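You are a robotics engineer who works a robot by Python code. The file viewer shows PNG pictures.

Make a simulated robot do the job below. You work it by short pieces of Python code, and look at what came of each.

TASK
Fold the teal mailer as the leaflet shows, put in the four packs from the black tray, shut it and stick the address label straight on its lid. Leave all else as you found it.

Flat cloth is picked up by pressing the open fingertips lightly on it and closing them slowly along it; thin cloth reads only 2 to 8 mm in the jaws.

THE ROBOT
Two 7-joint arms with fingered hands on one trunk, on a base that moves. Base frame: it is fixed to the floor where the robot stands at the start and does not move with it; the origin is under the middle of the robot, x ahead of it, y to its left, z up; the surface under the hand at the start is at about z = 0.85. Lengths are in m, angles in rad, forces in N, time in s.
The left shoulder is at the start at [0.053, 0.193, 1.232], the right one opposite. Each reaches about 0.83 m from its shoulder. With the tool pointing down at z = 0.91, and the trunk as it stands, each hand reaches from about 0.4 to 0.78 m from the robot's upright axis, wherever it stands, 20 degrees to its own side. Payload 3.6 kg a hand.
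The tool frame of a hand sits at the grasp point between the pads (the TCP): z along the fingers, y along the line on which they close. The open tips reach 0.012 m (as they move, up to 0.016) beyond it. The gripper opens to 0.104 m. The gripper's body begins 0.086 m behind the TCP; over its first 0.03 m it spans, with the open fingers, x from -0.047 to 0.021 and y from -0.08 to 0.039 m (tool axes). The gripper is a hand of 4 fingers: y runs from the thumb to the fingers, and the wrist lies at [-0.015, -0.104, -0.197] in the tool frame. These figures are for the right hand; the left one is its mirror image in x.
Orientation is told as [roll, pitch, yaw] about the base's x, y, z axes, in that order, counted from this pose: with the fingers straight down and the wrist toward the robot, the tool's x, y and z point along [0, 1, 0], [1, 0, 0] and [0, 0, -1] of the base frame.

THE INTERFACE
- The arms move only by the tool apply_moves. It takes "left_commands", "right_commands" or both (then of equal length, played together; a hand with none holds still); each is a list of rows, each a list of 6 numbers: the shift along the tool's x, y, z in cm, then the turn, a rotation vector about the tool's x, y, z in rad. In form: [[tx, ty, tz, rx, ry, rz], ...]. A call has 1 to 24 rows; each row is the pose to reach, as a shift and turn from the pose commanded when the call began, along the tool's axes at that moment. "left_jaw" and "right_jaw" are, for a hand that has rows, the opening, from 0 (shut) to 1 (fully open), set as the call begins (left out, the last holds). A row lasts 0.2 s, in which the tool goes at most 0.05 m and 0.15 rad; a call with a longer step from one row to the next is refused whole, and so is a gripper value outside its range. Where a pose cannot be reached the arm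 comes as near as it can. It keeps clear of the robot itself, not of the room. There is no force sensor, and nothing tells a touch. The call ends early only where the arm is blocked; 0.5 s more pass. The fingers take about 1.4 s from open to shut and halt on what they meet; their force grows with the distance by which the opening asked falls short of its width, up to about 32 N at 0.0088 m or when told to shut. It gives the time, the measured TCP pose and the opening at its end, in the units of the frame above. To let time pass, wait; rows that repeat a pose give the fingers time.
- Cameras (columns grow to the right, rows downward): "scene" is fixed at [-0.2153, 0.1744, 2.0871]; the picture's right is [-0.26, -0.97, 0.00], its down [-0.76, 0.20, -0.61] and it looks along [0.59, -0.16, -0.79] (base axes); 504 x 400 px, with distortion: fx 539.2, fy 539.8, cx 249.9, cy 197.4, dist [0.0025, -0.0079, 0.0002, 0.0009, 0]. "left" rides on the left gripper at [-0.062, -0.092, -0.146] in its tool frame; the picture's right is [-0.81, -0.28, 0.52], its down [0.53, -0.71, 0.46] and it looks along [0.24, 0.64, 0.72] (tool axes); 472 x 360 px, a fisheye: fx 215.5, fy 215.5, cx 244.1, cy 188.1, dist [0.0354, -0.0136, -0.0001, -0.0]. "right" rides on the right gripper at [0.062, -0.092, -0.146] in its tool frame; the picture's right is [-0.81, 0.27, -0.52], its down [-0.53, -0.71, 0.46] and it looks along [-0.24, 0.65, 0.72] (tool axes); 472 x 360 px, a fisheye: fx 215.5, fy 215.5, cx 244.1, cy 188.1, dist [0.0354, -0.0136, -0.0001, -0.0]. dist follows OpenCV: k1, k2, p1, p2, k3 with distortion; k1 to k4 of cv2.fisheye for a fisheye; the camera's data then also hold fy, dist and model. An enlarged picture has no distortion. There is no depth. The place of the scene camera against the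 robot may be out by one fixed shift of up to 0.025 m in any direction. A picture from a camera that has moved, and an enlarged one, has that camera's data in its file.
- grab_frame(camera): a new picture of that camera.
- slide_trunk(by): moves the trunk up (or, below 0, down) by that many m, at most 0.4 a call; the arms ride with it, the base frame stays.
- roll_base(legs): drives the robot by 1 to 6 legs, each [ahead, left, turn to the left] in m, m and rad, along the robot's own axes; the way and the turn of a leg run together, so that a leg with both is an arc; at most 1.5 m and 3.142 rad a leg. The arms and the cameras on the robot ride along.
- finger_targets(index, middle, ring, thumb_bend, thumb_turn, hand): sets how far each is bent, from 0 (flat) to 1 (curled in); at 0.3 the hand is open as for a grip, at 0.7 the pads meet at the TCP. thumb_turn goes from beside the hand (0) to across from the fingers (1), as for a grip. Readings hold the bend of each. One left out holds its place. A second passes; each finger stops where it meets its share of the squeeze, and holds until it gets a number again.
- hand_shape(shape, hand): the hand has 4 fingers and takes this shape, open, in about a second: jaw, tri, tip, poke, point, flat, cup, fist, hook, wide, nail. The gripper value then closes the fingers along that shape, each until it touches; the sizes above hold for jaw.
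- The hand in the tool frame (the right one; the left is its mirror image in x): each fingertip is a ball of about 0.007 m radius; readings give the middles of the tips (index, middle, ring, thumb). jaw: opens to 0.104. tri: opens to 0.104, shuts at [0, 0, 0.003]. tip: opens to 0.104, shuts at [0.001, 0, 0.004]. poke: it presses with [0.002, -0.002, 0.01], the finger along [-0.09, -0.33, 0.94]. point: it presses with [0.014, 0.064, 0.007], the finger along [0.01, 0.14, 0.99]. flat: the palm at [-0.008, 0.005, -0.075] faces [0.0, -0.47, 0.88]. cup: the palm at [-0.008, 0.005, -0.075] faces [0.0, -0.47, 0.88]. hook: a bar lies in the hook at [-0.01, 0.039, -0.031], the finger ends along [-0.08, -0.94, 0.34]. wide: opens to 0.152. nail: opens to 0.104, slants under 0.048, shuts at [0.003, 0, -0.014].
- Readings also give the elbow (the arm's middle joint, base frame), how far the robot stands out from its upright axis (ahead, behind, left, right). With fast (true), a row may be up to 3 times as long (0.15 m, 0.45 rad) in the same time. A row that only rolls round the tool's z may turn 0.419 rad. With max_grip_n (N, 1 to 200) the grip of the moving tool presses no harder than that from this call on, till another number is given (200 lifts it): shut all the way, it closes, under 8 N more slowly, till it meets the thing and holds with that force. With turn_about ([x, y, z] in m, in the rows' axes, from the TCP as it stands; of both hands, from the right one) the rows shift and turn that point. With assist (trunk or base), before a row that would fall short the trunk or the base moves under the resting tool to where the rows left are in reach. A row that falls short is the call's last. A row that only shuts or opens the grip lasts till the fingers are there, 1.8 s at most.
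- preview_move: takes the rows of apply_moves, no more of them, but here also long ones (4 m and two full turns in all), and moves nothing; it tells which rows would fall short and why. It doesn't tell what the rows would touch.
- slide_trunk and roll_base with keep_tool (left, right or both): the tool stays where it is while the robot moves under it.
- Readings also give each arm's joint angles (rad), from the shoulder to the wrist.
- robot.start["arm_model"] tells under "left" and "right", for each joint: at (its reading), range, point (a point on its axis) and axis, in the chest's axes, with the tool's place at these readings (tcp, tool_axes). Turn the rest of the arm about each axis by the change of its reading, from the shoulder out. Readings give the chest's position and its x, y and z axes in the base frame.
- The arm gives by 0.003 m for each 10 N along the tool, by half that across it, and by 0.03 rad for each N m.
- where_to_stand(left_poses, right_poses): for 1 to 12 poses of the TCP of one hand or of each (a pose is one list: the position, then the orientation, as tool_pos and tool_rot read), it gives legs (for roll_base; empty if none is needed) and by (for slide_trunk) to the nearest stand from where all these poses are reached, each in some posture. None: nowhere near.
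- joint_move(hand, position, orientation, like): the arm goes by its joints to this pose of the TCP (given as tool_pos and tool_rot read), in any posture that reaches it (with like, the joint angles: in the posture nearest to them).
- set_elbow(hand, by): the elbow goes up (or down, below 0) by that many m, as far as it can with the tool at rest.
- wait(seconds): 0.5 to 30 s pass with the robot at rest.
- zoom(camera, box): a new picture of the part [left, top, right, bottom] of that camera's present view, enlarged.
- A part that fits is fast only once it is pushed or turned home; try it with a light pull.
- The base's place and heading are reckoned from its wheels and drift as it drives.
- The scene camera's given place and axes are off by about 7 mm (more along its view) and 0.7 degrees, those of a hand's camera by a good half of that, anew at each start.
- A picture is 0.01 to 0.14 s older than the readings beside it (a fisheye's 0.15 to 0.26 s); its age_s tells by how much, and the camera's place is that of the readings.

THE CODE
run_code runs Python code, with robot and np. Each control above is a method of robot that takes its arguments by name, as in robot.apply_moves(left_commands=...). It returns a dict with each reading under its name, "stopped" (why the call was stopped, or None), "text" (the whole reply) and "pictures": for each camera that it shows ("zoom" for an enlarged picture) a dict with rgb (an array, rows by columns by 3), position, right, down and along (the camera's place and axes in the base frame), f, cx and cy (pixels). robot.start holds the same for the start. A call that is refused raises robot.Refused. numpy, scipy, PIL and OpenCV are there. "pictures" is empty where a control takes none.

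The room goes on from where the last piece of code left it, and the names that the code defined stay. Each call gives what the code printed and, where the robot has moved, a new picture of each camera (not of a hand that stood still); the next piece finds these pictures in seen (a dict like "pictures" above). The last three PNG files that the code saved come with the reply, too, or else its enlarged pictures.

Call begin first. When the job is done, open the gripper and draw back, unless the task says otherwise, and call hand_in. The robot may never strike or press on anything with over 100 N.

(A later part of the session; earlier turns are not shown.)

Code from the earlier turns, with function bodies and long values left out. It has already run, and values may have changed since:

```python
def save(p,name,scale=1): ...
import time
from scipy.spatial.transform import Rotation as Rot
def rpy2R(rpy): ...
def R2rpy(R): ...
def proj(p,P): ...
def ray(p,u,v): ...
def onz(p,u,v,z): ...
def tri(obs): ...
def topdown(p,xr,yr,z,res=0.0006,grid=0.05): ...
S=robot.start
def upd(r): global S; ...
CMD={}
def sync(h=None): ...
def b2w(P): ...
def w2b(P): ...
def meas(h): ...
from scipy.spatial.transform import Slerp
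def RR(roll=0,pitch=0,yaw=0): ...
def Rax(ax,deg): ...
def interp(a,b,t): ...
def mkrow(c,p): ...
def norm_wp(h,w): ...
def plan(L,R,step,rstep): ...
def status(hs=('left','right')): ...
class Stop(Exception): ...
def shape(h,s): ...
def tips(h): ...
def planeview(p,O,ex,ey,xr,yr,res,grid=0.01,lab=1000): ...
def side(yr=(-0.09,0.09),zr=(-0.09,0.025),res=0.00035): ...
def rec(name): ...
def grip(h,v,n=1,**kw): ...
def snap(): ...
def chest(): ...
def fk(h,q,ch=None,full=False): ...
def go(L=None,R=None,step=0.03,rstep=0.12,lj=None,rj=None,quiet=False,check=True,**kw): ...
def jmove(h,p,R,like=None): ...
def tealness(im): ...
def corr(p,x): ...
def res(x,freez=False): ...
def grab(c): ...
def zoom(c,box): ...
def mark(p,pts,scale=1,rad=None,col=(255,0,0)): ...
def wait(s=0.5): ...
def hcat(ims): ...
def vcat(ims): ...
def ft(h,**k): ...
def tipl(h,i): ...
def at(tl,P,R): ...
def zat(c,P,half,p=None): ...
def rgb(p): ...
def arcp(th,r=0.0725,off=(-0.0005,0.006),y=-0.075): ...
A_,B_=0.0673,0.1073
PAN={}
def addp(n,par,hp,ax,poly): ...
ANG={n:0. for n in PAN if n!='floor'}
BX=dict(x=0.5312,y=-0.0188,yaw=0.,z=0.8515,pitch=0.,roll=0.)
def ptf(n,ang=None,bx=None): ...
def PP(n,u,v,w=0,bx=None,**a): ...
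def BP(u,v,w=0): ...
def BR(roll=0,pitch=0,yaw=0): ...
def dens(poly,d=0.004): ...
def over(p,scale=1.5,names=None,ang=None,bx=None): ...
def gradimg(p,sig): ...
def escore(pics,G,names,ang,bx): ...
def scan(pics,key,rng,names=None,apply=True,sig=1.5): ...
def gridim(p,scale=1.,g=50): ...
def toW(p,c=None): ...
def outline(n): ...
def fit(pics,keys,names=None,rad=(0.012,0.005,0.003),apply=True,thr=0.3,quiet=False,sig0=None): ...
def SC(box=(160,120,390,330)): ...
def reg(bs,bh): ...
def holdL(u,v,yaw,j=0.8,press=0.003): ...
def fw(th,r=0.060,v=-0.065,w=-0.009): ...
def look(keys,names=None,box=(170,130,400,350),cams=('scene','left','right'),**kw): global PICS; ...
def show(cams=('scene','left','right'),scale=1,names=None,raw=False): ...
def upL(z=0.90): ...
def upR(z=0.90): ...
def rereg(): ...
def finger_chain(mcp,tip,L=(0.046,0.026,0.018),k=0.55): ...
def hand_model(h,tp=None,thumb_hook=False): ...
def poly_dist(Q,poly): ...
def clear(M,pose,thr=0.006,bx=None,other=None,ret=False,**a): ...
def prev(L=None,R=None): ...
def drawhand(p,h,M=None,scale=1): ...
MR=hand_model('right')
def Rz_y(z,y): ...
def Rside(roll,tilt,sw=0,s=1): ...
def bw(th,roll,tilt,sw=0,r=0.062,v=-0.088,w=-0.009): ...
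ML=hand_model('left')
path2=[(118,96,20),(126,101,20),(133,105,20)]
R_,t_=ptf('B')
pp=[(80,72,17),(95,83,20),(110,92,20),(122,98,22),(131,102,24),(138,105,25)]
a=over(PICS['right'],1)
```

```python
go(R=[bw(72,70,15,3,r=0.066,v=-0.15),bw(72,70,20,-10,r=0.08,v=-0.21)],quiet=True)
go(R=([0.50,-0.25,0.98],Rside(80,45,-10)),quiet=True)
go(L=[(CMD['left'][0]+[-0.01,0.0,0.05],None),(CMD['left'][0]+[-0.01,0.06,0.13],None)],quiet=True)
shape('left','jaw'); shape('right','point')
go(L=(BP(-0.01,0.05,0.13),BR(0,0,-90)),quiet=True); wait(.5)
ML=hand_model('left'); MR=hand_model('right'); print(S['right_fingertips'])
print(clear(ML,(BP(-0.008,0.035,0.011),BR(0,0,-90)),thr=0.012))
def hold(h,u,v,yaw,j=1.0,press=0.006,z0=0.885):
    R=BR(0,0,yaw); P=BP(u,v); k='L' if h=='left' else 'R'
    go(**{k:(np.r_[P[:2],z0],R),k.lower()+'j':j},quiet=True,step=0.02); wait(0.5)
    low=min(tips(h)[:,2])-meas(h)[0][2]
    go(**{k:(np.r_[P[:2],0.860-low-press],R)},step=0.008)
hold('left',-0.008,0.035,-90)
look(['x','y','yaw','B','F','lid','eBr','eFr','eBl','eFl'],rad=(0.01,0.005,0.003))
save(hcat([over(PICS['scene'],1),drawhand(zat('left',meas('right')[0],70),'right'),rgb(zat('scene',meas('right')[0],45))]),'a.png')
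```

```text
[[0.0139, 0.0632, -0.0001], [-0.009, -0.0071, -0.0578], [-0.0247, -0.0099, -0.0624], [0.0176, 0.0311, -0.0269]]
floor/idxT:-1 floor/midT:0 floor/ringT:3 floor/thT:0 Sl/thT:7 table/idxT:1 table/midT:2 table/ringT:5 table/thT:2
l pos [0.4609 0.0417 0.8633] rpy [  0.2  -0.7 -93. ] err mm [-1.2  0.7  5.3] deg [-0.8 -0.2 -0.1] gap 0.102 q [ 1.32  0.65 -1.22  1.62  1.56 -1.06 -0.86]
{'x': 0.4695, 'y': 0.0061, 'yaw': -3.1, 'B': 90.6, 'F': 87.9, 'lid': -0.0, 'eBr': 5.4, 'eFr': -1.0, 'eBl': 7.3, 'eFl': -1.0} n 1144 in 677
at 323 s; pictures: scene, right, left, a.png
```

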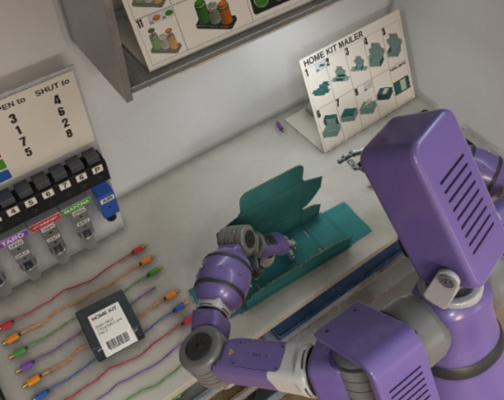

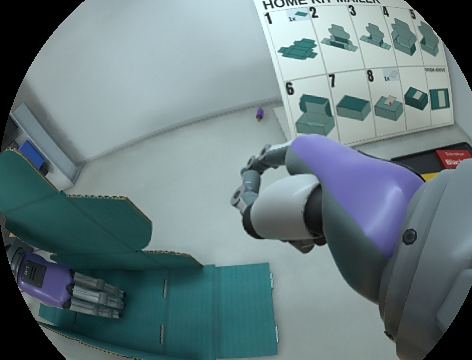

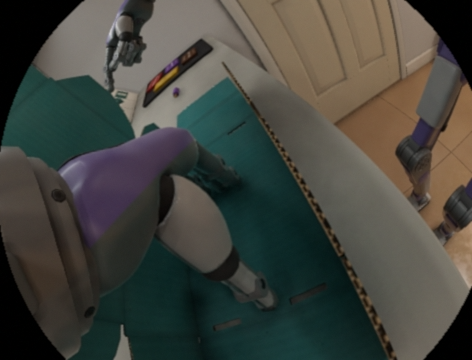

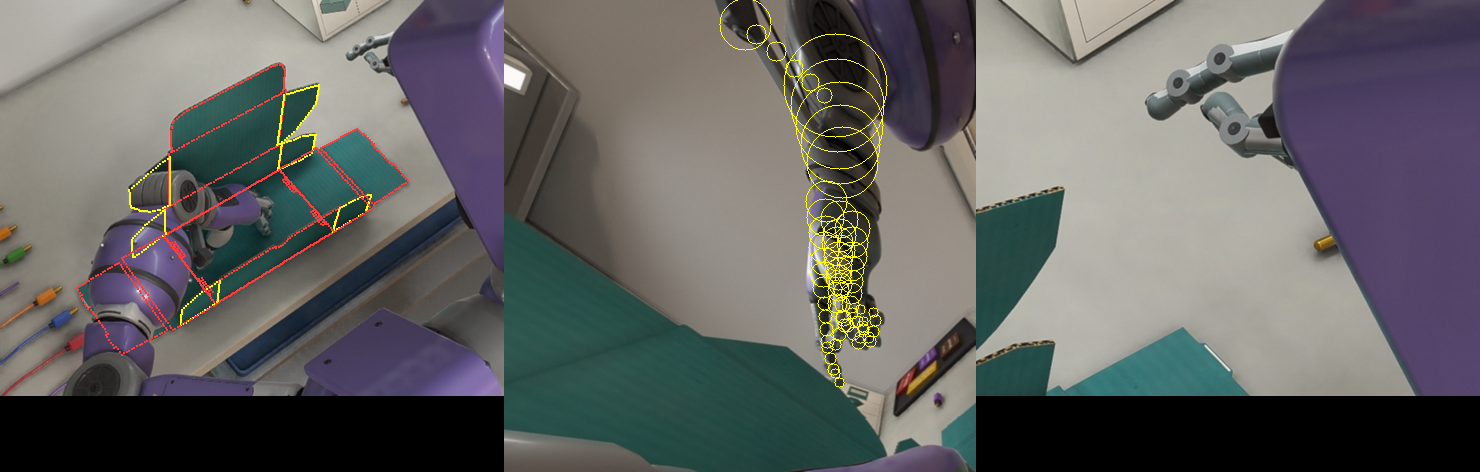

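```python
OBST=[((0.67,-0.80,0.85),(0.92,-0.31,1.12)),((0.47,0.36,0.85),(0.66,0.52,0.93)),((0.78,0.28,0.85),(1.0,0.9,1.5)),((0.90,-1,0.8),(1.2,1,2))]
def minclear(M,poses,ang,skip=None,other=None,cap=0.015,h='right',panels=None):
    nm,P,r=M; P=P[::2];r=r[::2];nm=nm[::2]
    Q=np.einsum('kij,nj->kni',np.array([p[1] for p in poses]),P)+np.array([p[0] for p in poses])[:,None]
    K,N,_=Q.shape; best=np.full((K,N),cap); rr=np.broadcast_to(r,(K,N))
    for n in (panels or PAN):
        R,t=ptf(n,{**ANG,**ang}); q=(Q-t)@R; poly=PAN[n][3]; lo=poly.min(0);hi=poly.max(0)
        near=(np.linalg.norm(np.maximum(0,np.maximum(lo-q,q-hi)),axis=-1)-rr)<cap
        if skip and n in skip[0]: near&=~np.isin(nm,skip[1])[None]
        if near.any(): best[near]=np.minimum(best[near],poly_dist(q[near],poly)-rr[near]-0.001)
    tb=Q[...,2]-rr-0.8505
    if skip and 'table' in skip[0]: tb=np.where(np.isin(nm,skip[1])[None],1,tb)
    best=np.minimum(best,tb-np.where(nm=='wrist',0.025,0))
    for lo,hi in OBST: best=np.minimum(best,np.linalg.norm(np.maximum(0,np.maximum(np.array(lo)-Q,Q-np.array(hi))),axis=-1)-rr-0.015)
    if other:
        from scipy.spatial import cKDTree
        (n2,P2,r2),ps=other; P2=P2@ps[1].T+ps[0]; d,i=cKDTree(P2).query(Q.reshape(-1,3),k=6); best=np.minimum(best,((d-r2[i]).min(1)).reshape(K,N)-rr-0.015)
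    return best.min(1)
def wristcost(h,poses):
    cp,cR=chest(); s=1 if h=='left' else -1; sh=cp+cR@[0.02,0.1926*s,0]
    w=np.array([p[0]+p[1]@[0.015*s,-0.104,-0.197] for p in poses]); d=np.linalg.norm(w-sh,axis=1)
    return np.maximum(0,d-0.56)*200+np.maximum(0,0.36-d)*100+np.maximum(0,0.26-w[:,0]+b2w(S['robot x, y, heading'][:2]+[0])[0])*30
def cands(h,yaws=range(-30,121,15),pits=range(-60,46,15),rolls=range(-60,76,15)):
    s=-1 if h=='left' else 1
    return [(r*s,p,y*s) for y in yaws for p in pits for r in rolls]
def planpath(h,M,tl,pts,angs,skip,other=None,C=None,wrot=1.5,cap=0.012,Rpref=None,wpref=1.0):
    C=C or cands(h); Rs=np.array([BR(*c) for c in C]); q=Rot.from_matrix(Rs).as_quat(); D=2*np.arccos(np.clip(np.abs(q@q.T),0,1))
    Rp=Rot.from_matrix(Rpref if Rpref is not None else BR(*((-20,0,-35) if h=='left' else (20,0,35)))).as_quat(); pref=2*np.arccos(np.clip(np.abs(q@Rp),0,1))
    cost=None;bp=[];cl=[]
    for P,a in zip(pts,angs):
        poses=[at(tl,P,R) for R in Rs]; c=minclear(M,poses,a,skip,other,cap,h); cl.append(c)
        cc=((cap-c)*1000)**2/20+wristcost(h,poses)+pref*wpref*0.3
        if cost is None: cost=cc
        else: T=cost[:,None]+wrot*(D+4*D**2); bp.append(T.argmin(0)); cost=T.min(0)+cc
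    i=int(cost.argmin()); idx=[i]
    for b in bp[::-1]: i=int(b[i]); idx.append(i)
    idx=idx[::-1]; print([(C[i],int(round(cl[k][i]*1000))) for k,i in enumerate(idx)])
    return [Rs[i] for i in idx]
TP=tipl('right',0).copy()
def earpt(n,th,r=0.046,z=0.038,w=-0.009):
    s=1 if n[2]=='l' else -1; f=-1 if n[1]=='F' else 1
    return PP(n,f*(A_+z),s*(0.1045+r),w,**{n:th})
ths=[0,25,50,75,100,120,138]
t0=time.time()
PL_={}
for n,z in (('eBr',0.038),('eFr',0.044)):
    PL_[n]=planpath('right',MR,TP,[earpt(n,t,z=z) for t in ths],[{n:t,**({'eBr':90} if n=='eFr' else {})} for t in ths],([n],['idxT']),other=(ML,CMD['left']))
print(time.time()-t0)
```

```text
[((60, 15, 30), 9), ((60, 15, 30), 12), ((60, 15, 30), 12), ((60, 15, 30), 12), ((60, 15, 15), 12), ((60, 15, 0), 12), ((60, 15, 0), 10)]
[((-30, -30, 90), 7), ((-30, -30, 90), 10), ((-15, -30, 75), 10), ((0, -30, 75), 10), ((15, -30, 75), 12), ((15, -30, 75), 12), ((15, -30, 75), 10)]
3.7863893508911133
at 323 s; pictures: none, as the robot has not moved
```

```python
def chk(h,M,W,ang={},skip=None,other=None,start=True):
    seq=([CMD[h]] if start else [])+list(W); out=[]
    for a,b in zip(seq[:-1],seq[1:]):
        k=max(2,int(np.linalg.norm(a[0]-b[0])/0.01),int(Rot.from_matrix(a[1].T@b[1]).magnitude()/0.05))
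        out.append(int(round(1000*minclear(M,[interp(a,b,t) for t in np.linspace(0,1,k+1)[1:]],ang,skip,other,0.03,h).min())))
    return out
def oth(h):
    o='left' if h=='right' else 'right'; return (hand_model(o),CMD[o])
def gh(h,W,**k): return go(**{('L' if h=='left' else 'R'):W},**k)
def smooth(Rs,ths,t):
    return Slerp(ths,Rot.from_matrix(np.array(Rs)))(np.clip(t,ths[0],ths[-1])).as_matrix()
def earfold(h,n,Rs,tmax,z,tp,t0=0,back=65):
    gh(h,[at(tp,earpt(n,t,z=z),smooth(Rs,ths,t)) for t in list(np.arange(t0,tmax-4,12))+[tmax]],step=0.015)
    ANG[n]=tmax; look(['x','y','yaw',n],rad=(0.008,0.004),cams=('scene','left','right')); pm=dict(PICS)
    gh(h,[at(tp,earpt(n,t,z=z),smooth(Rs,ths,t)) for t in np.linspace(tmax-15,back,4)],step=0.02,quiet=True)
    return pm
n='eBr'; Rs=PL_[n]; P0_=earpt(n,0,w=-0.022)
W_=[at(TP,P0_+[0.0,-0.07,0.05],Rs[0]),at(TP,P0_+[0,-0.04,0.005],Rs[0]),at(TP,P0_,Rs[0])]
c=chk('right',MR,W_,other=oth('right')); print(c); assert min(c)>3
go(R=W_,quiet=True)
pm=earfold('right',n,Rs,137,0.038,TP)
go(R=at(TP,earpt(n,65)+[-0.02,-0.04,0.03],Rs[3]),quiet=True)
ANG[n]=88; look(None); scan(list(PICS.values()),n,np.arange(60,110,1.)); fit(list(PICS.values()),['x','y','yaw','B',n],rad=(0.005,0.003))
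z_=zat('right',PP(n,A_+0.04,-0.135),75)
save(hcat([rgb(pm['right']),over(z_,1),over(zat('scene',PP(n,A_+0.04,-0.135),45),1)]),'a.png')
```

```text
[30, 30, 15]
r pos [ 0.4293 -0.075   0.8953] rpy [60.3 14.8 -3.2] err mm [-0.5  0.8  1.5] deg [ 0.3 -0.2 -0.2] gap 0.0 q [ 0.44  0.77 -0.45  2.03  1.08 -0.71  1.02]
{'x': 0.4693, 'y': 0.0049, 'yaw': -3.3, 'eBr': 138.6} n 1088 in 409
eBr 91.0 score 146 med 109
{'x': 0.4694, 'y': 0.0042, 'yaw': -3.3, 'B': 90.1, 'eBr': 93.2} n 930 in 523
at 334 s; pictures: scene, right, a.png
```

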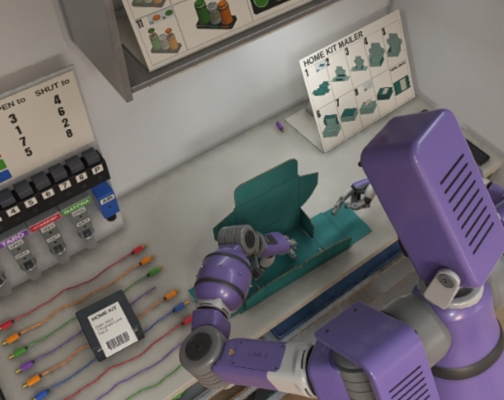

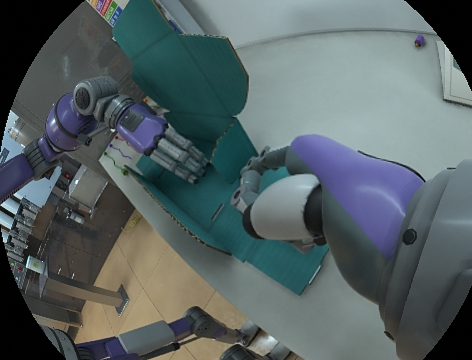

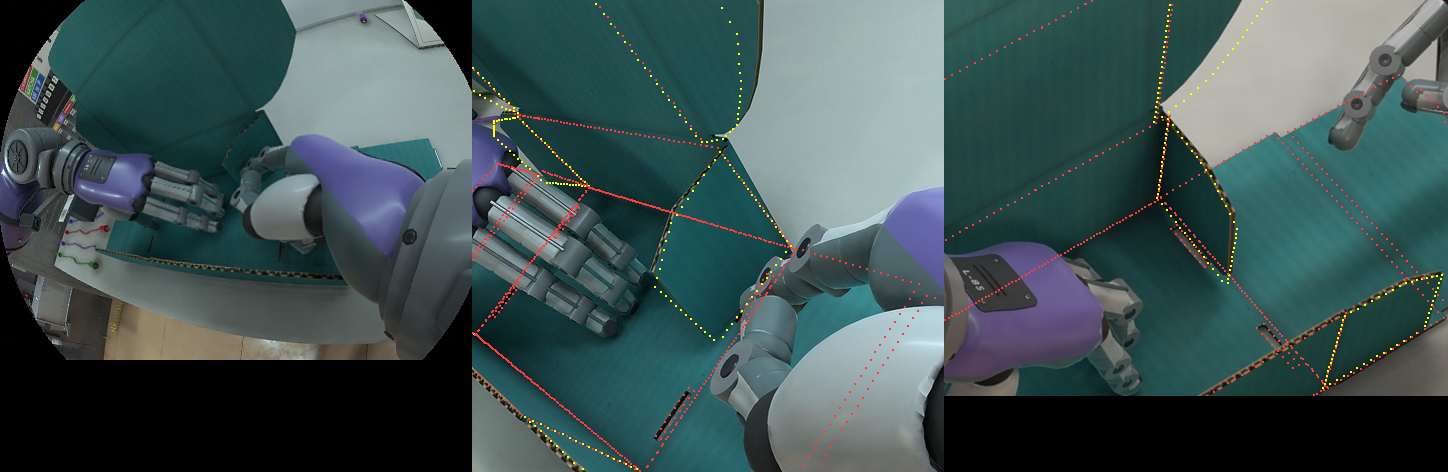

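```python
fit(list(PICS.values()),['B','lid','Dr','Dl','T'],rad=(0.015,0.008,0.004))
n='eFr'; Rs=PL_[n]; P0_=earpt(n,0,z=0.044,w=-0.022)
W_=[at(TP,tips('right')[0]+[-0.01,-0.01,0.07],CMD['right'][1]),at(TP,P0_+[0.0,-0.02,0.09],Rs[0]),at(TP,P0_+[-0.005,0,0.04],Rs[0]),at(TP,P0_,Rs[0])]
c=chk('right',MR,W_,other=oth('right')); print(c); assert min(c)>3
go(R=W_,quiet=True)
pm=earfold('right',n,Rs,135,0.044,TP)
go(R=at(TP,earpt(n,65)+[0.0,-0.03,0.06],Rs[3]),quiet=True)
ANG[n]=88; look(None); scan(list(PICS.values()),n,np.arange(60,110,1.)); fit(list(PICS.values()),['x','y','yaw','F',n],rad=(0.005,0.003))
save(hcat([rgb(pm['right']),over(zat('right',BP(0,-0.1,0.04),75),1),over(zat('scene',BP(0,-0.1,0.04),45),1)]),'a.png')
```

```text
{'B': 85.5, 'lid': -0.8, 'Dr': -2.0, 'Dl': 1.9, 'T': -3.1} n 1178 in 697
[30, 30, 23, 13]
r pos [ 0.4325 -0.1339  0.8691] rpy [ 14.4 -31.2  72.3] err mm [ 1.3 -7.2  7. ] deg [ 1.  -0.9  0.1] gap 0.0 q [ 0.64  0.6  -0.28  1.5   1.83 -1.33 -1.2 ]
{'x': 0.472, 'y': 0.0004, 'yaw': 2.3, 'eFr': 147.1} n 623 in 211
eFr 60.0 score 64 med 55
{'x': 0.4759, 'y': 0.0002, 'yaw': 5.9, 'F': 92.2, 'eFr': 40.8} n 703 in 317
at 351 s; pictures: scene, right, left, a.png
```

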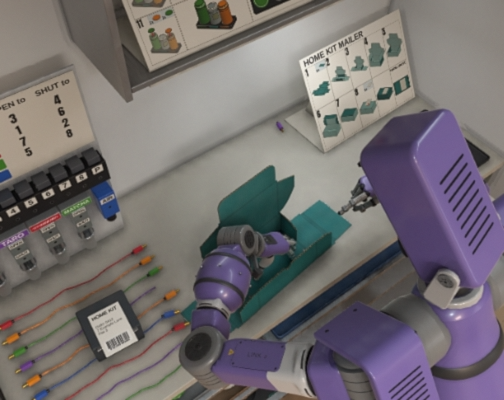

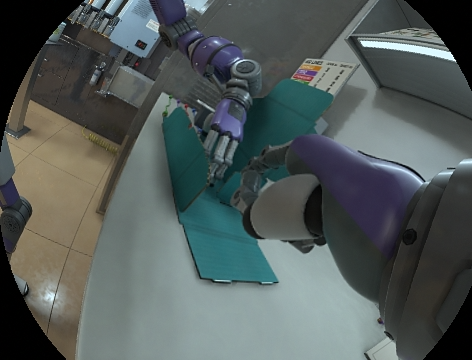

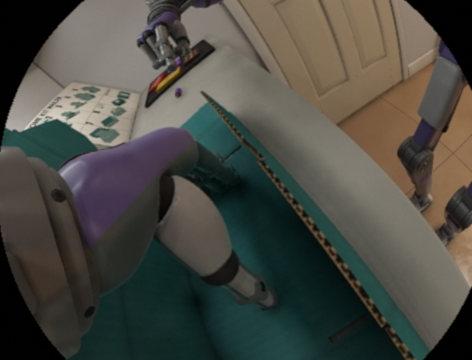

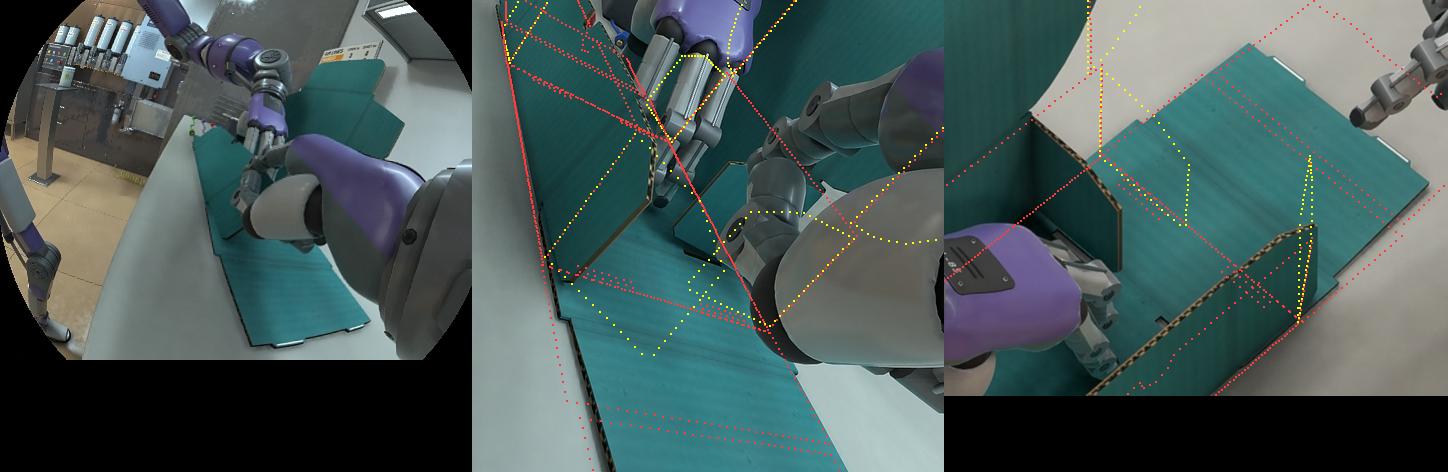

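```python
go(R=([0.42,-0.24,1.0],RR(10,0,40)),quiet=True); status()
look(None)
def search(pics,xs,ys,yaws,names):
    G=[gradimg(p,3) for p in pics]; G=[[g*3 for g in gg] for gg in G]; best=max((escore(pics,G,names,ANG,{**BX,'x':x,'y':y,'yaw':w}),x,y,w) for x in xs for y in ys for w in yaws)
    BX.update(x=best[1],y=best[2],yaw=best[3]); print(best)
ANG.update(eFr=10,F=95)
search([PICS['scene'],PICS['right']],np.arange(0.46,0.50,0.006),np.arange(0.0,0.05,0.006),np.arange(0,16,2.),['Sr','Ir','Il','Sl'])
fit(list(PICS.values()),['x','y','yaw'],['Sr','Ir','Il','Sl','floor'])
scan(list(PICS.values()),'F',np.arange(70,130,1.),['F','eFl']); scan(list(PICS.values()),'B',np.arange(70,110,1.),['B','lid','T','Dr']);scan(list(PICS.values()),'eFr',np.arange(-20,100,1.))
fit(list(PICS.values()),['x','y','yaw','F','B','lid','eFr','eBr'],rad=(0.006,0.003))
save(hcat([over(PICS['scene'],1),over(zat('right',BP(0,-0.08,0.04),85),1),rgb(zat('right',BP(-0.06,-0.13,0.01),35))]),'a.png')
```

```text
l pos [0.4636 0.0407 0.8628] rpy [  0.3  -1.1 -92.7] err mm [ 1.5 -0.4  4.8] deg [-1.1 -0.3  0.2] gap 0.103 q [ 1.32  0.65 -1.22  1.62  1.56 -1.06 -0.86]
r pos [ 0.42   -0.239   0.9987] rpy [ 9.7  0.1 39.7] err mm [-0.   1.  -1.3] deg [-0.3 -0.2 -0.3] gap 0.096 q [ 0.69  1.12 -0.19  2.11  1.47 -1.27 -0.04]
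(np.float64(665.6847498384151), np.float64(0.47200000000000003), np.float64(0.048), np.float64(6.0))
{'x': 0.4714, 'y': 0.0453, 'yaw': 6.6} n 470 in 342
F 72.0 score 703 med 445
B 84.0 score 761 med 451
eFr -1.0 score 203 med 97
{'x': 0.472, 'y': 0.0442, 'yaw': 6.4, 'F': 73.1, 'B': 81.3, 'lid': 4.3, 'eFr': 1.7, 'eBr': 96.6} n 1046 in 636
at 353 s; pictures: scene, right, left, a.png
```

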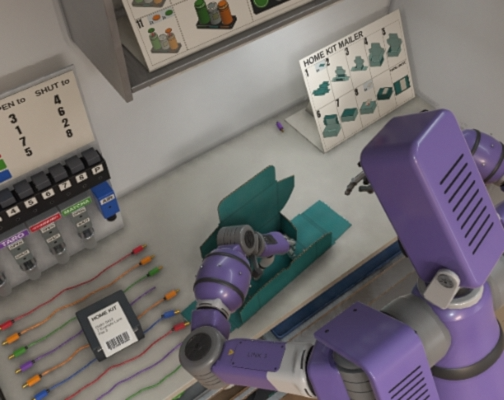

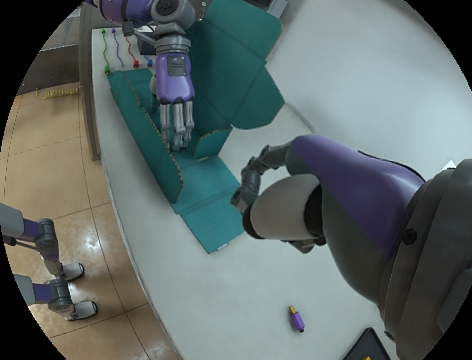

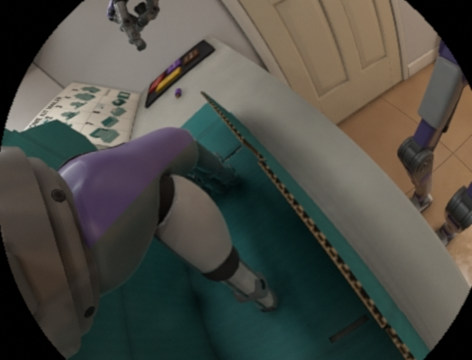

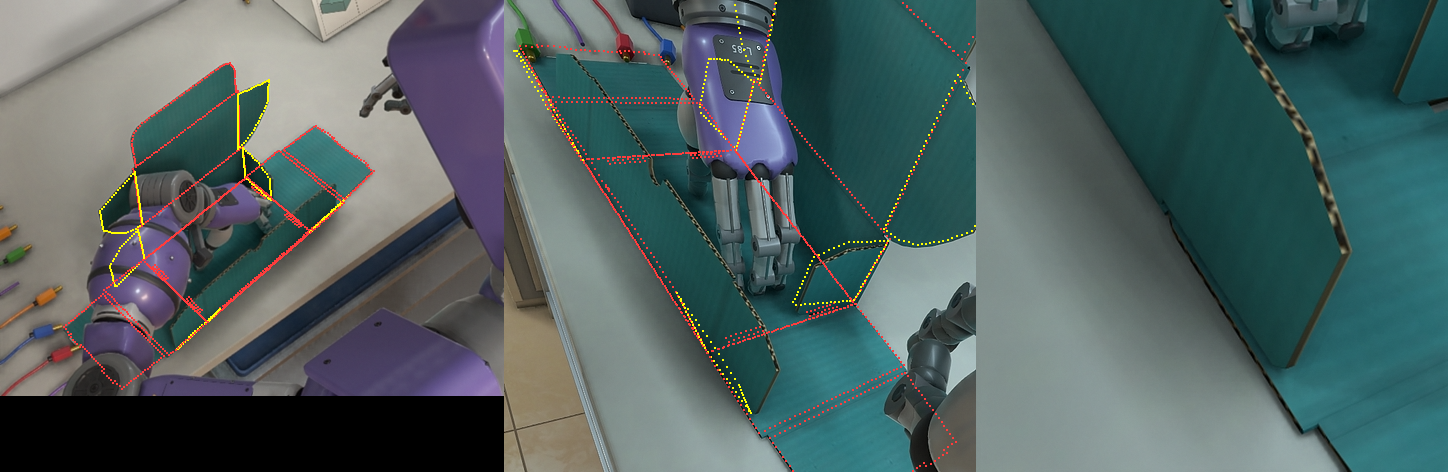

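```python
go(L=(CMD['left'][0]+[0,0,0.012],None),step=0.01,quiet=True)
go(L=(CMD['left'][0]+[0.0,0,0.02],None),lj=0.6,quiet=True)
go(L=(CMD['left'][0]+[-0.0,0,0.09],None),quiet=True)
go(L=([0.40,0.17,1.02],RR(0,0,-30)),quiet=True)
ANG.update(F=105,eFr=5,B=88,lid=0)
look(None); scan(list(PICS.values()),'F',np.arange(85,130,1.),['F','eFl','eFr'])
fit(list(PICS.values()),['x','y','yaw','F','B','lid','eFr','eFl','eBr'],rad=(0.008,0.005,0.003))
p0=toW(robot.start['pictures']['right'],'right')
save(hcat([over(PICS['scene'],1),over(PICS['left'],1),over(PICS['right'],1)]),'a.png')
save(hcat([topdown(toW(robot.start['pictures']['left'],'left'),(0.34,0.76),(0.18,0.5),0.855,0.001),topdown(PICS['left'],(0.34,0.76),(0.18,0.5),0.855,0.001),topdown(grab('scene'),(0.34,0.76),(0.18,0.5),0.855,0.001)]),'b.png')
```

```text
F 97.0 score 685 med 543
{'x': 0.4719, 'y': 0.0457, 'yaw': 6.8, 'F': 99.0, 'B': 82.7, 'lid': 2.8, 'eFr': -0.7, 'eFl': -0.6, 'eBr': 94.9} n 1424 in 961
at 358 s; pictures: scene, left, a.png, b.png
```

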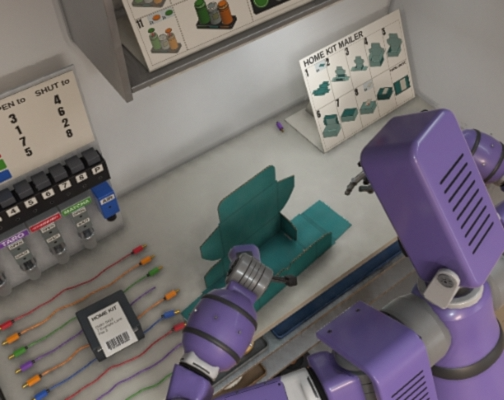

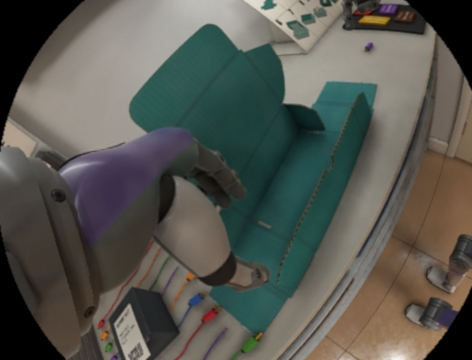

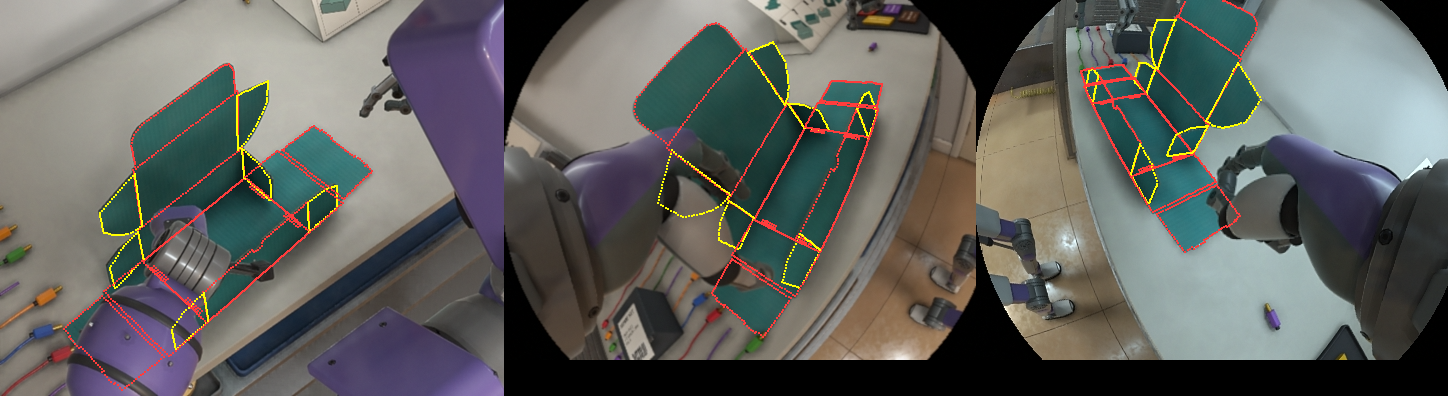

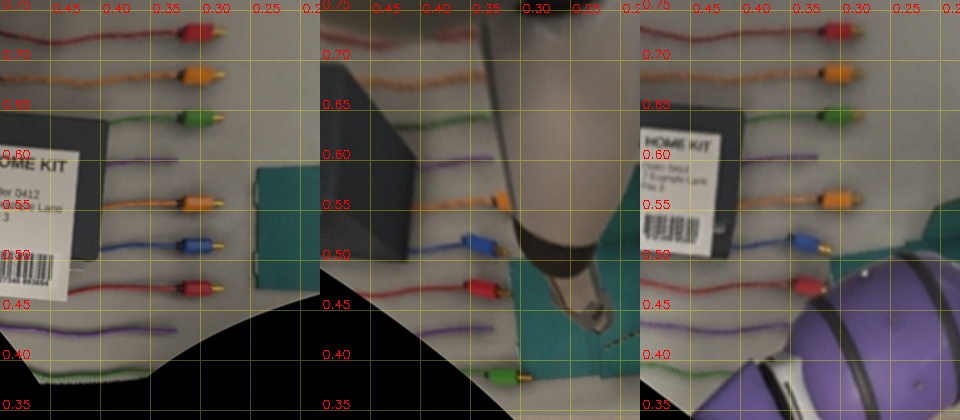

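```python
Pw=PP('F',-A_-0.040,0.0)
go(L=[(Pw+[0.0,0.02,0.085],BR(0,0,0)),(Pw+[0,0,0.06],BR(0,0,0))],lj=0.4,quiet=True); go(L=(Pw,None),step=0.015,quiet=True)
grip('left',0,max_grip_n=15); wait(0.5)
go(L=[(CMD['left'][0]+[0,-0.03,0.0],None),([0.418,-0.025,0.892],RR(0,0,-2))],step=0.012,rstep=0.04)
grip('left',0.4,max_grip_n=200); go(L=([0.418,-0.025,0.97],None),quiet=True)
go(L=([0.43,0.06,1.0],RR(0,0,-60)),lj=1,quiet=True)
BX.update(x=0.478,y=-0.025,yaw=0)
look(['x','y','yaw'],['Sr','Ir','Il','Sl','floor'],rad=(0.02,0.01,0.005)); fit(list(PICS.values()),['x','y','yaw','F','B','lid','eFr','eFl','eBr'],rad=(0.008,0.005,0.003)); show()
```

```text
l pos [ 0.4168 -0.0249  0.8928] rpy [ 0.2 -0.1 -1.7] err mm [-1.2  0.1  0.8] deg [ 0.2 -0.1  0.3] gap 0.0 q [ 1.38  0.39 -1.51  2.1   0.38 -1.7   1.55]
{'x': 0.4777, 'y': -0.0211, 'yaw': 4.6} n 572 in 415
{'x': 0.478, 'y': -0.0211, 'yaw': 4.6, 'F': 94.4, 'B': 82.4, 'lid': 3.2, 'eFr': -0.4, 'eFl': -1.0, 'eBr': 93.8} n 1490 in 1064
at 371 s; pictures: scene, left, a.png
```

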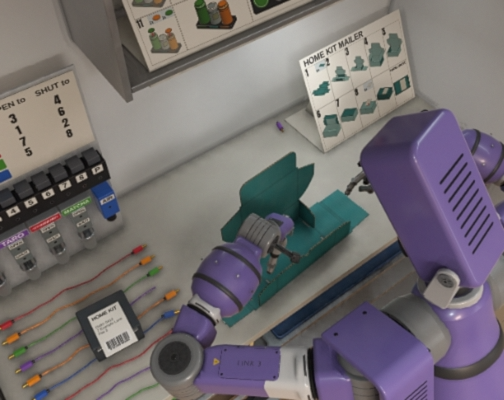

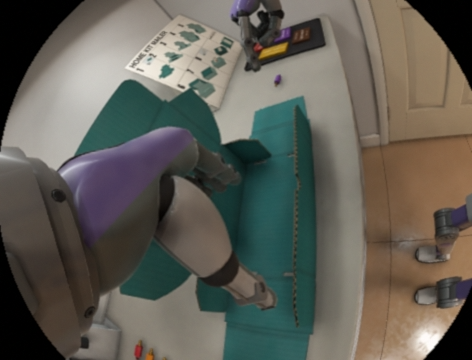

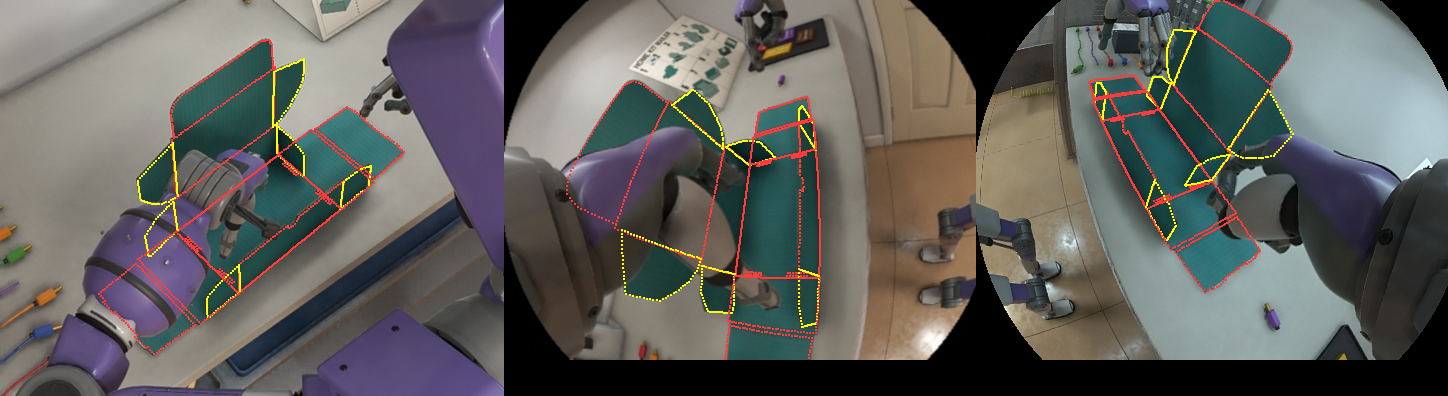

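```python
go(L=(BP(-0.005,0.035,0.10),BR(0,0,-90)),quiet=True)
hold('left',-0.005,0.035,-90); ML=hand_model('left')
def fin(th,v=-0.075,r=0.058,w=0.009): return PP('F',-A_-r,v,w,F=th)
tt=[94,80,68]
Rs=planpath('right',MR,TP,[fin(94,w=0.018)]+[fin(t) for t in tt],[{'F':94}]+[{'F':t} for t in tt],(['F'],['idxT']),other=oth('right'),wrot=10)
W_=[at(TP,fin(94,w=0.018)+[0,-0.01,0.07],Rs[0]),at(TP,fin(94,w=0.018),Rs[0])]
c=chk('right',MR,W_,other=oth('right')); print(c); assert min(c)>2
go(R=W_,quiet=True)
go(R=[at(TP,fin(t),R) for t,R in zip(tt,Rs[1:])],step=0.008)
ANG['F']=70; look(['F'],rad=(0.01,0.005))
go(R=[at(TP,fin(94,w=0.016),Rs[0]),W_[0]],step=0.015,quiet=True)
ANG['F']=88; look(['x','y','yaw','F','B'],rad=(0.01,0.005,0.003)); show()
```

```text
l pos [0.4705 0.0136 0.8631] rpy [  0.2  -0.9 -85.6] err mm [0.3 0.2 5.4] deg [-0.9 -0.2 -0.2] gap 0.0953 q [ 1.42  0.62 -1.37  1.62  1.52 -0.91 -0.65]
[((30, 30, 45), 12), ((30, 30, 45), 12), ((30, 30, 45), 12), ((30, 30, 45), 12)]
[30, 9]
r pos [ 0.3754 -0.154   0.9339] rpy [29.8 30.  49.5] err mm [ 0.5  0.4 -0.3] deg [-0.1 -0.2 -0. ] gap 0.0 q [ 1.14  0.81 -0.81  1.84  1.51 -1.64  0.24]
{'F': 70.9} n 893 in 423
{'x': 0.4787, 'y': -0.0209, 'yaw': 4.6, 'F': 84.0, 'B': 82.7} n 1032 in 676
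at 388 s; pictures: scene, right, left, a.png
```

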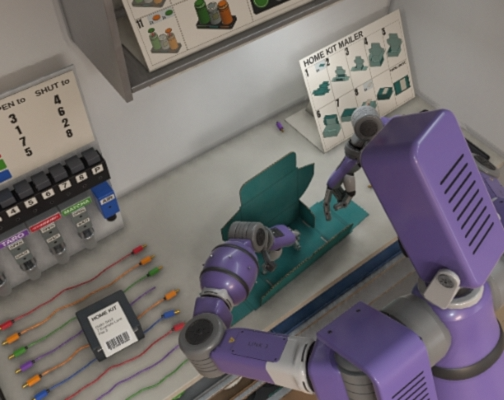

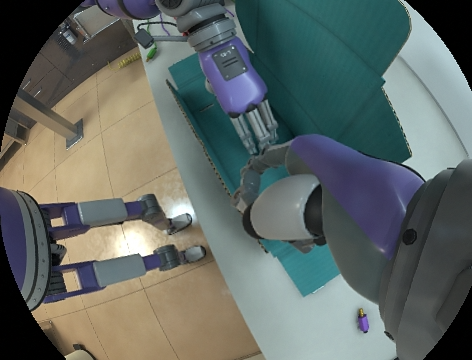

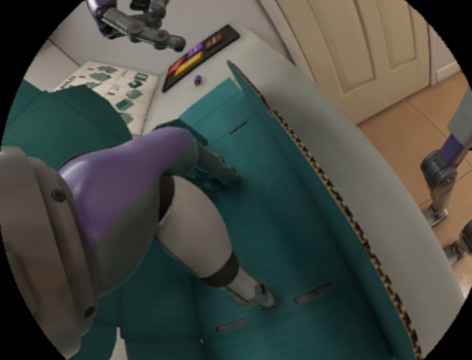

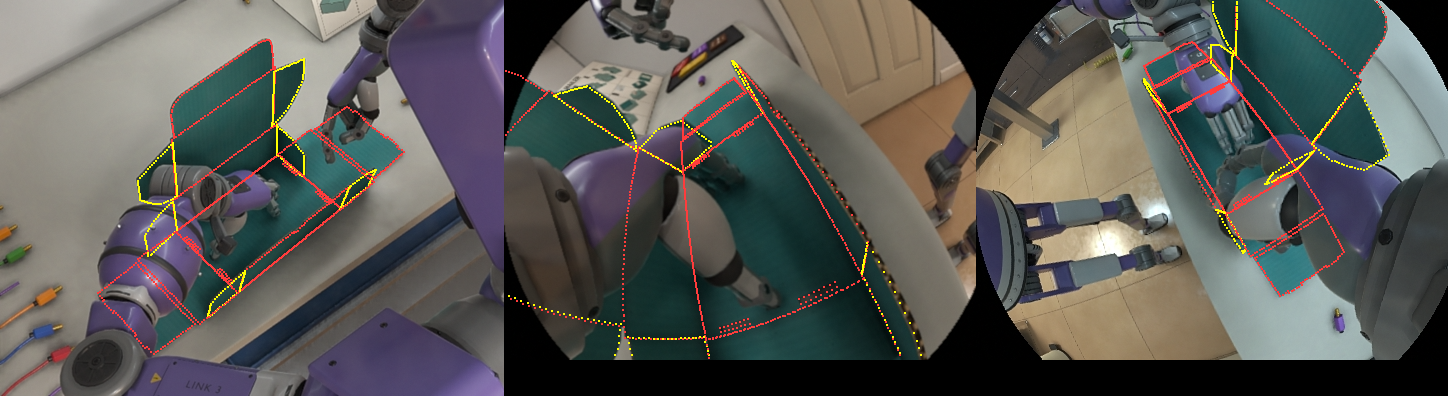

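```python
def earpt(n,th,r=0.050,z=0.038,w=-0.009):
    s=1 if n[2]=='l' else -1; f=-1 if n[1]=='F' else 1
    return PP(n,f*(A_+z),s*(0.1045+r),w,**{n:th})
ANG['F']=88
n='eFr'; ZE=0.018
Rs=PL_[n]=planpath('right',MR,TP,[earpt(n,t,z=ZE) for t in ths],[{n:t} for t in ths],([n],['idxT']),other=oth('right'),cap=0.009)
P0_=earpt(n,0,z=ZE,w=-0.022)
W_=[at(TP,P0_+[0.02,-0.02,0.12],Rs[0]),at(TP,P0_+[-0.01,-0.005,0.06],Rs[0]),at(TP,P0_,Rs[0])]
c=chk('right',MR,W_,{'F':84},other=oth('right')); print(c); assert min(c)>3
go(R=W_,quiet=True)
go(R=[at(TP,earpt(n,t,z=ZE),smooth(Rs,ths,t)) for t in (0,12,25,38,50)],step=0.008)
ANG[n]=50; look(['x','y','yaw','F',n],rad=(0.008,0.004))
save(hcat([over(zat('left',BP(-0.04,-0.13,0.03),55),1),over(zat('scene',BP(0,-0.1,0.04),45),1)]),'a.png')
```

```text
[((0, -30, 45), 5), ((0, -30, 45), 9), ((0, -30, 45), 9), ((15, -15, 45), 7), ((15, -15, 45), 9), ((30, -15, 45), 9), ((30, -15, 45), 9)]
[30, 23, 8]
r pos [ 0.4301 -0.2165  0.8384] rpy [  0.1 -30.   49.7] err mm [ 0.1  0.9 -0.5] deg [0.  0.  0.2] gap 0.0 q [ 0.17  0.62  0.06  1.81  1.64 -0.87 -1.18]
{'x': 0.4787, 'y': -0.021, 'yaw': 4.6, 'F': 91.4, 'eFr': 53.2} n 1125 in 667
at 399 s; pictures: scene, right, a.png
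```

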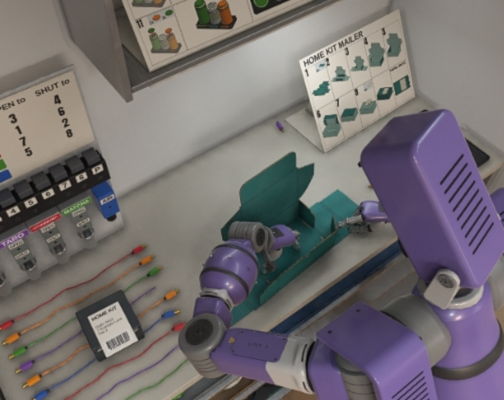

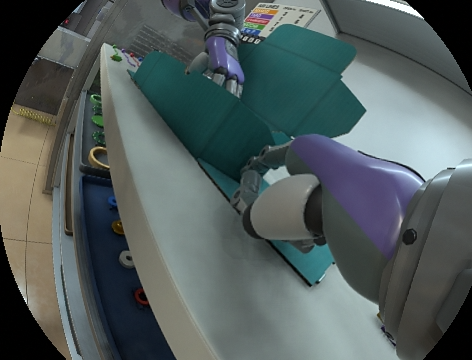

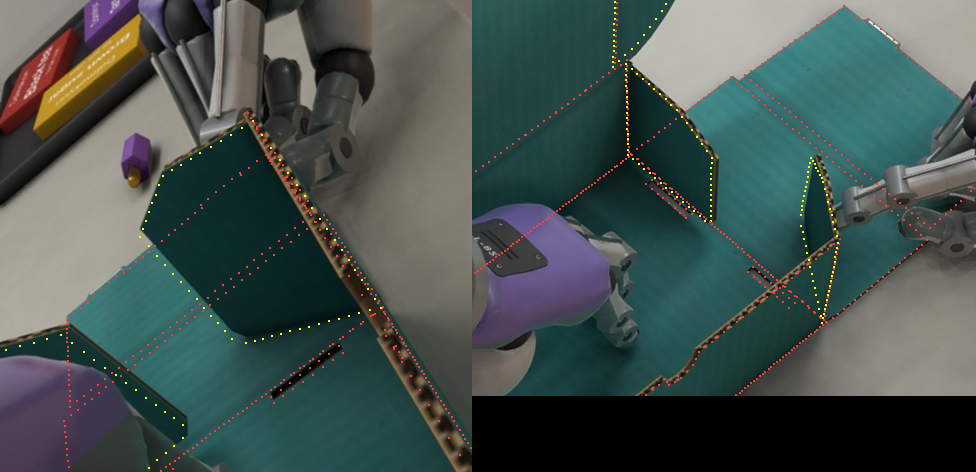

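```python
def earfold(h,n,Rs,tmax,z,tp,t0=0,back=65):
    for seg in ([t for t in (0,12,25,38,50) if t>=t0],[62,75,88,100],[112,124,tmax]):
        gh(h,[at(tp,earpt(n,t,z=z),smooth(Rs,ths,t)) for t in seg],step=0.01,quiet=True)
        e=meas(h)[0]-CMD[h][0]; print(seg[-1],(e*1000).round(1))
        if np.linalg.norm(e)>0.004: raise Stop('lag')
    ANG[n]=tmax; look(None); pm=dict(PICS)
    gh(h,[at(tp,earpt(n,t,z=z),smooth(Rs,ths,t)) for t in np.linspace(tmax-15,back,4)],step=0.02,quiet=True)
    return pm
ANG['F']=90
pm=earfold('right',n,Rs,135,ZE,TP,t0=50)
go(R=at(TP,earpt(n,65,z=ZE)+[0.0,-0.04,0.06],Rs[3]),quiet=True)
def earmeas(n,h):
    s=1 if n[2]=='l' else -1; ANG[n]=88; look(None)
    zs=[zat(c,BP(0,0.1*s,0.04),hf) for c,hf in (('left',60),('right',60),('scene',45))]
    fit(list(PICS.values()),['x','y','yaw','F','B','lid'],rad=(0.005,0.003)); scan(zs,n,np.arange(60,110,1.)); fit(zs,[n],[n],rad=(0.004,0.002))
    save(hcat([over(z,1) for z in zs]),'a.png')
earmeas(n,'right')
```

```text
50 [-0.3  1.8 -1.2]
100 [ 0.1  0.1 -0.1]
135 [1.2 0.7 0.3]
{'x': 0.4791, 'y': -0.0209, 'yaw': 4.5, 'F': 89.6, 'B': 83.4, 'lid': 2.3} n 1232 in 773
eFr 92.0 score 165 med 97
{'eFr': 90.3} n 43 in 39
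at 410 s; pictures: scene, right, a.png
```

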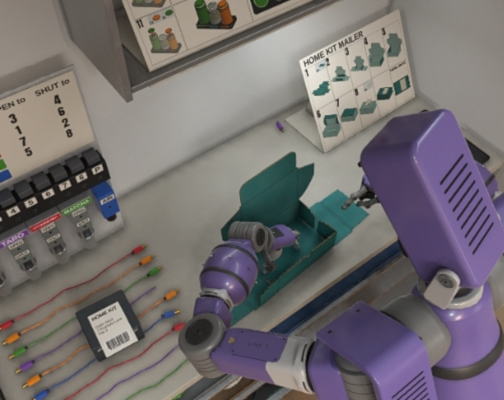

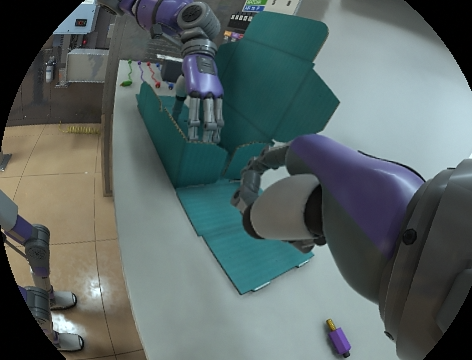

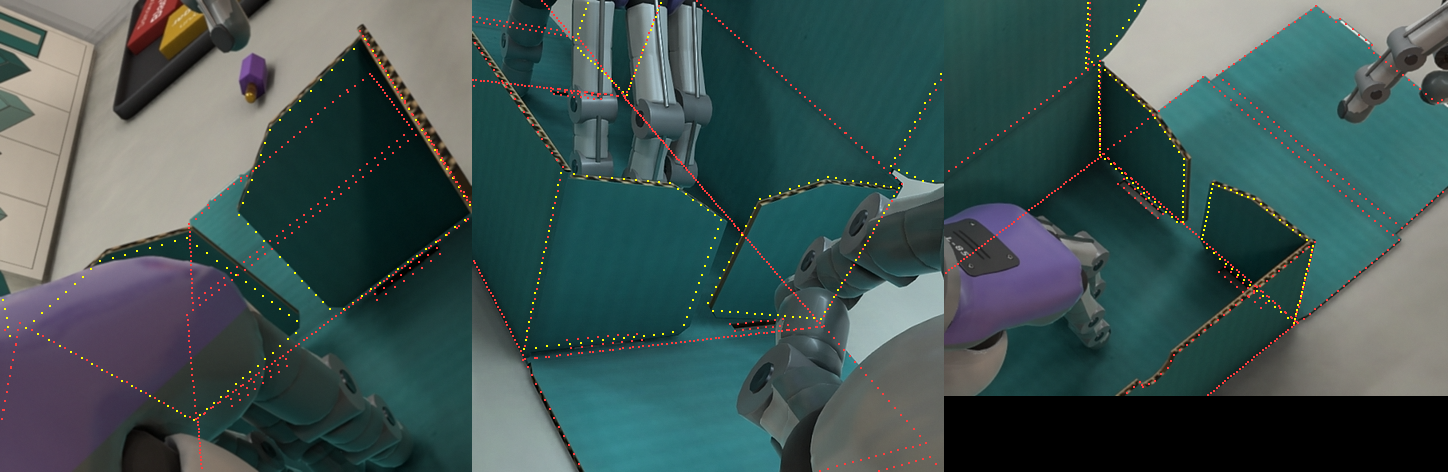

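```python
def unhold(h,dz=0.11):
    k='lj' if h=='left' else 'rj'
    gh(h,(CMD[h][0]+[0,0,0.014],None),step=0.01,quiet=True); gh(h,(CMD[h][0]+[0,0,dz],None),quiet=True)
go(R=([0.42,-0.24,1.0],RR(10,0,45)),quiet=True)
unhold('left'); go(L=([0.40,0.20,1.0],RR(-10,0,-45)),quiet=True)
shape('left','point'); shape('right','jaw')
go(R=[(BP(-0.01,-0.10,0.14),BR(0,0,90)),(BP(-0.008,-0.03,0.11),BR(0,0,90))],rj=0.85,quiet=True); wait(0.5)
MR=hand_model('right'); ML=hand_model('left'); TPL=tipl('left',0).copy()
print(clear(MR,(BP(-0.008,-0.03,0.011),BR(0,0,90)),thr=0.012))
hold('right',-0.008,-0.03,90,0.85)
ANG.update(eBl=2,eFl=0)
look(['x','y','yaw','F','B','lid','eBl','eFl'],rad=(0.008,0.004)); show()
for n in ('eBl','eFl'):
    PL_[n]=planpath('left',ML,TPL,[earpt(n,t,z=ZE) for t in ths],[{n:t,'B':88,**({'eBl':90} if n=='eFl' else {})} for t in ths],([n],['idxT']),other=oth('left'),cap=0.009)
```

```text
floor/idxT:-1 floor/midT:-1 floor/ringT:4 floor/thT:-1 eFr/thP:4 eFr/thT:5 eBr/thP:10 eBr/thT:11 table/idxT:1 table/midT:1 table/ringT:6 table/thT:1
r pos [ 0.4744 -0.0494  0.8633] rpy [-0.5 -0.6 94.5] err mm [0.9 2.  5. ] deg [ 0.7 -0.4 -0.1] gap 0.089 q [ 1.06  0.44 -0.74  1.54  1.3  -1.41 -0.99]
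{'x': 0.479, 'y': -0.0218, 'yaw': 4.6, 'F': 89.4, 'B': 83.5, 'lid': 2.0, 'eBl': 3.0, 'eFl': -1.0} n 1242 in 760
[((-30, 0, -45), 7), ((-30, 0, -45), 9), ((-30, 0, -45), 9), ((-30, 0, -45), 9), ((-30, -15, -30), 9), ((-30, -15, -30), 9), ((-30, -15, -30), 7)]
[((15, -30, -75), 5), ((15, -30, -75), 8), ((0, -15, -60), 6), ((-15, -15, -60), 7), ((-15, -15, -60), 9), ((-15, -15, -60), 9), ((-15, -15, -60), 7)]
at 428 s; pictures: scene, right, left, a.png
```

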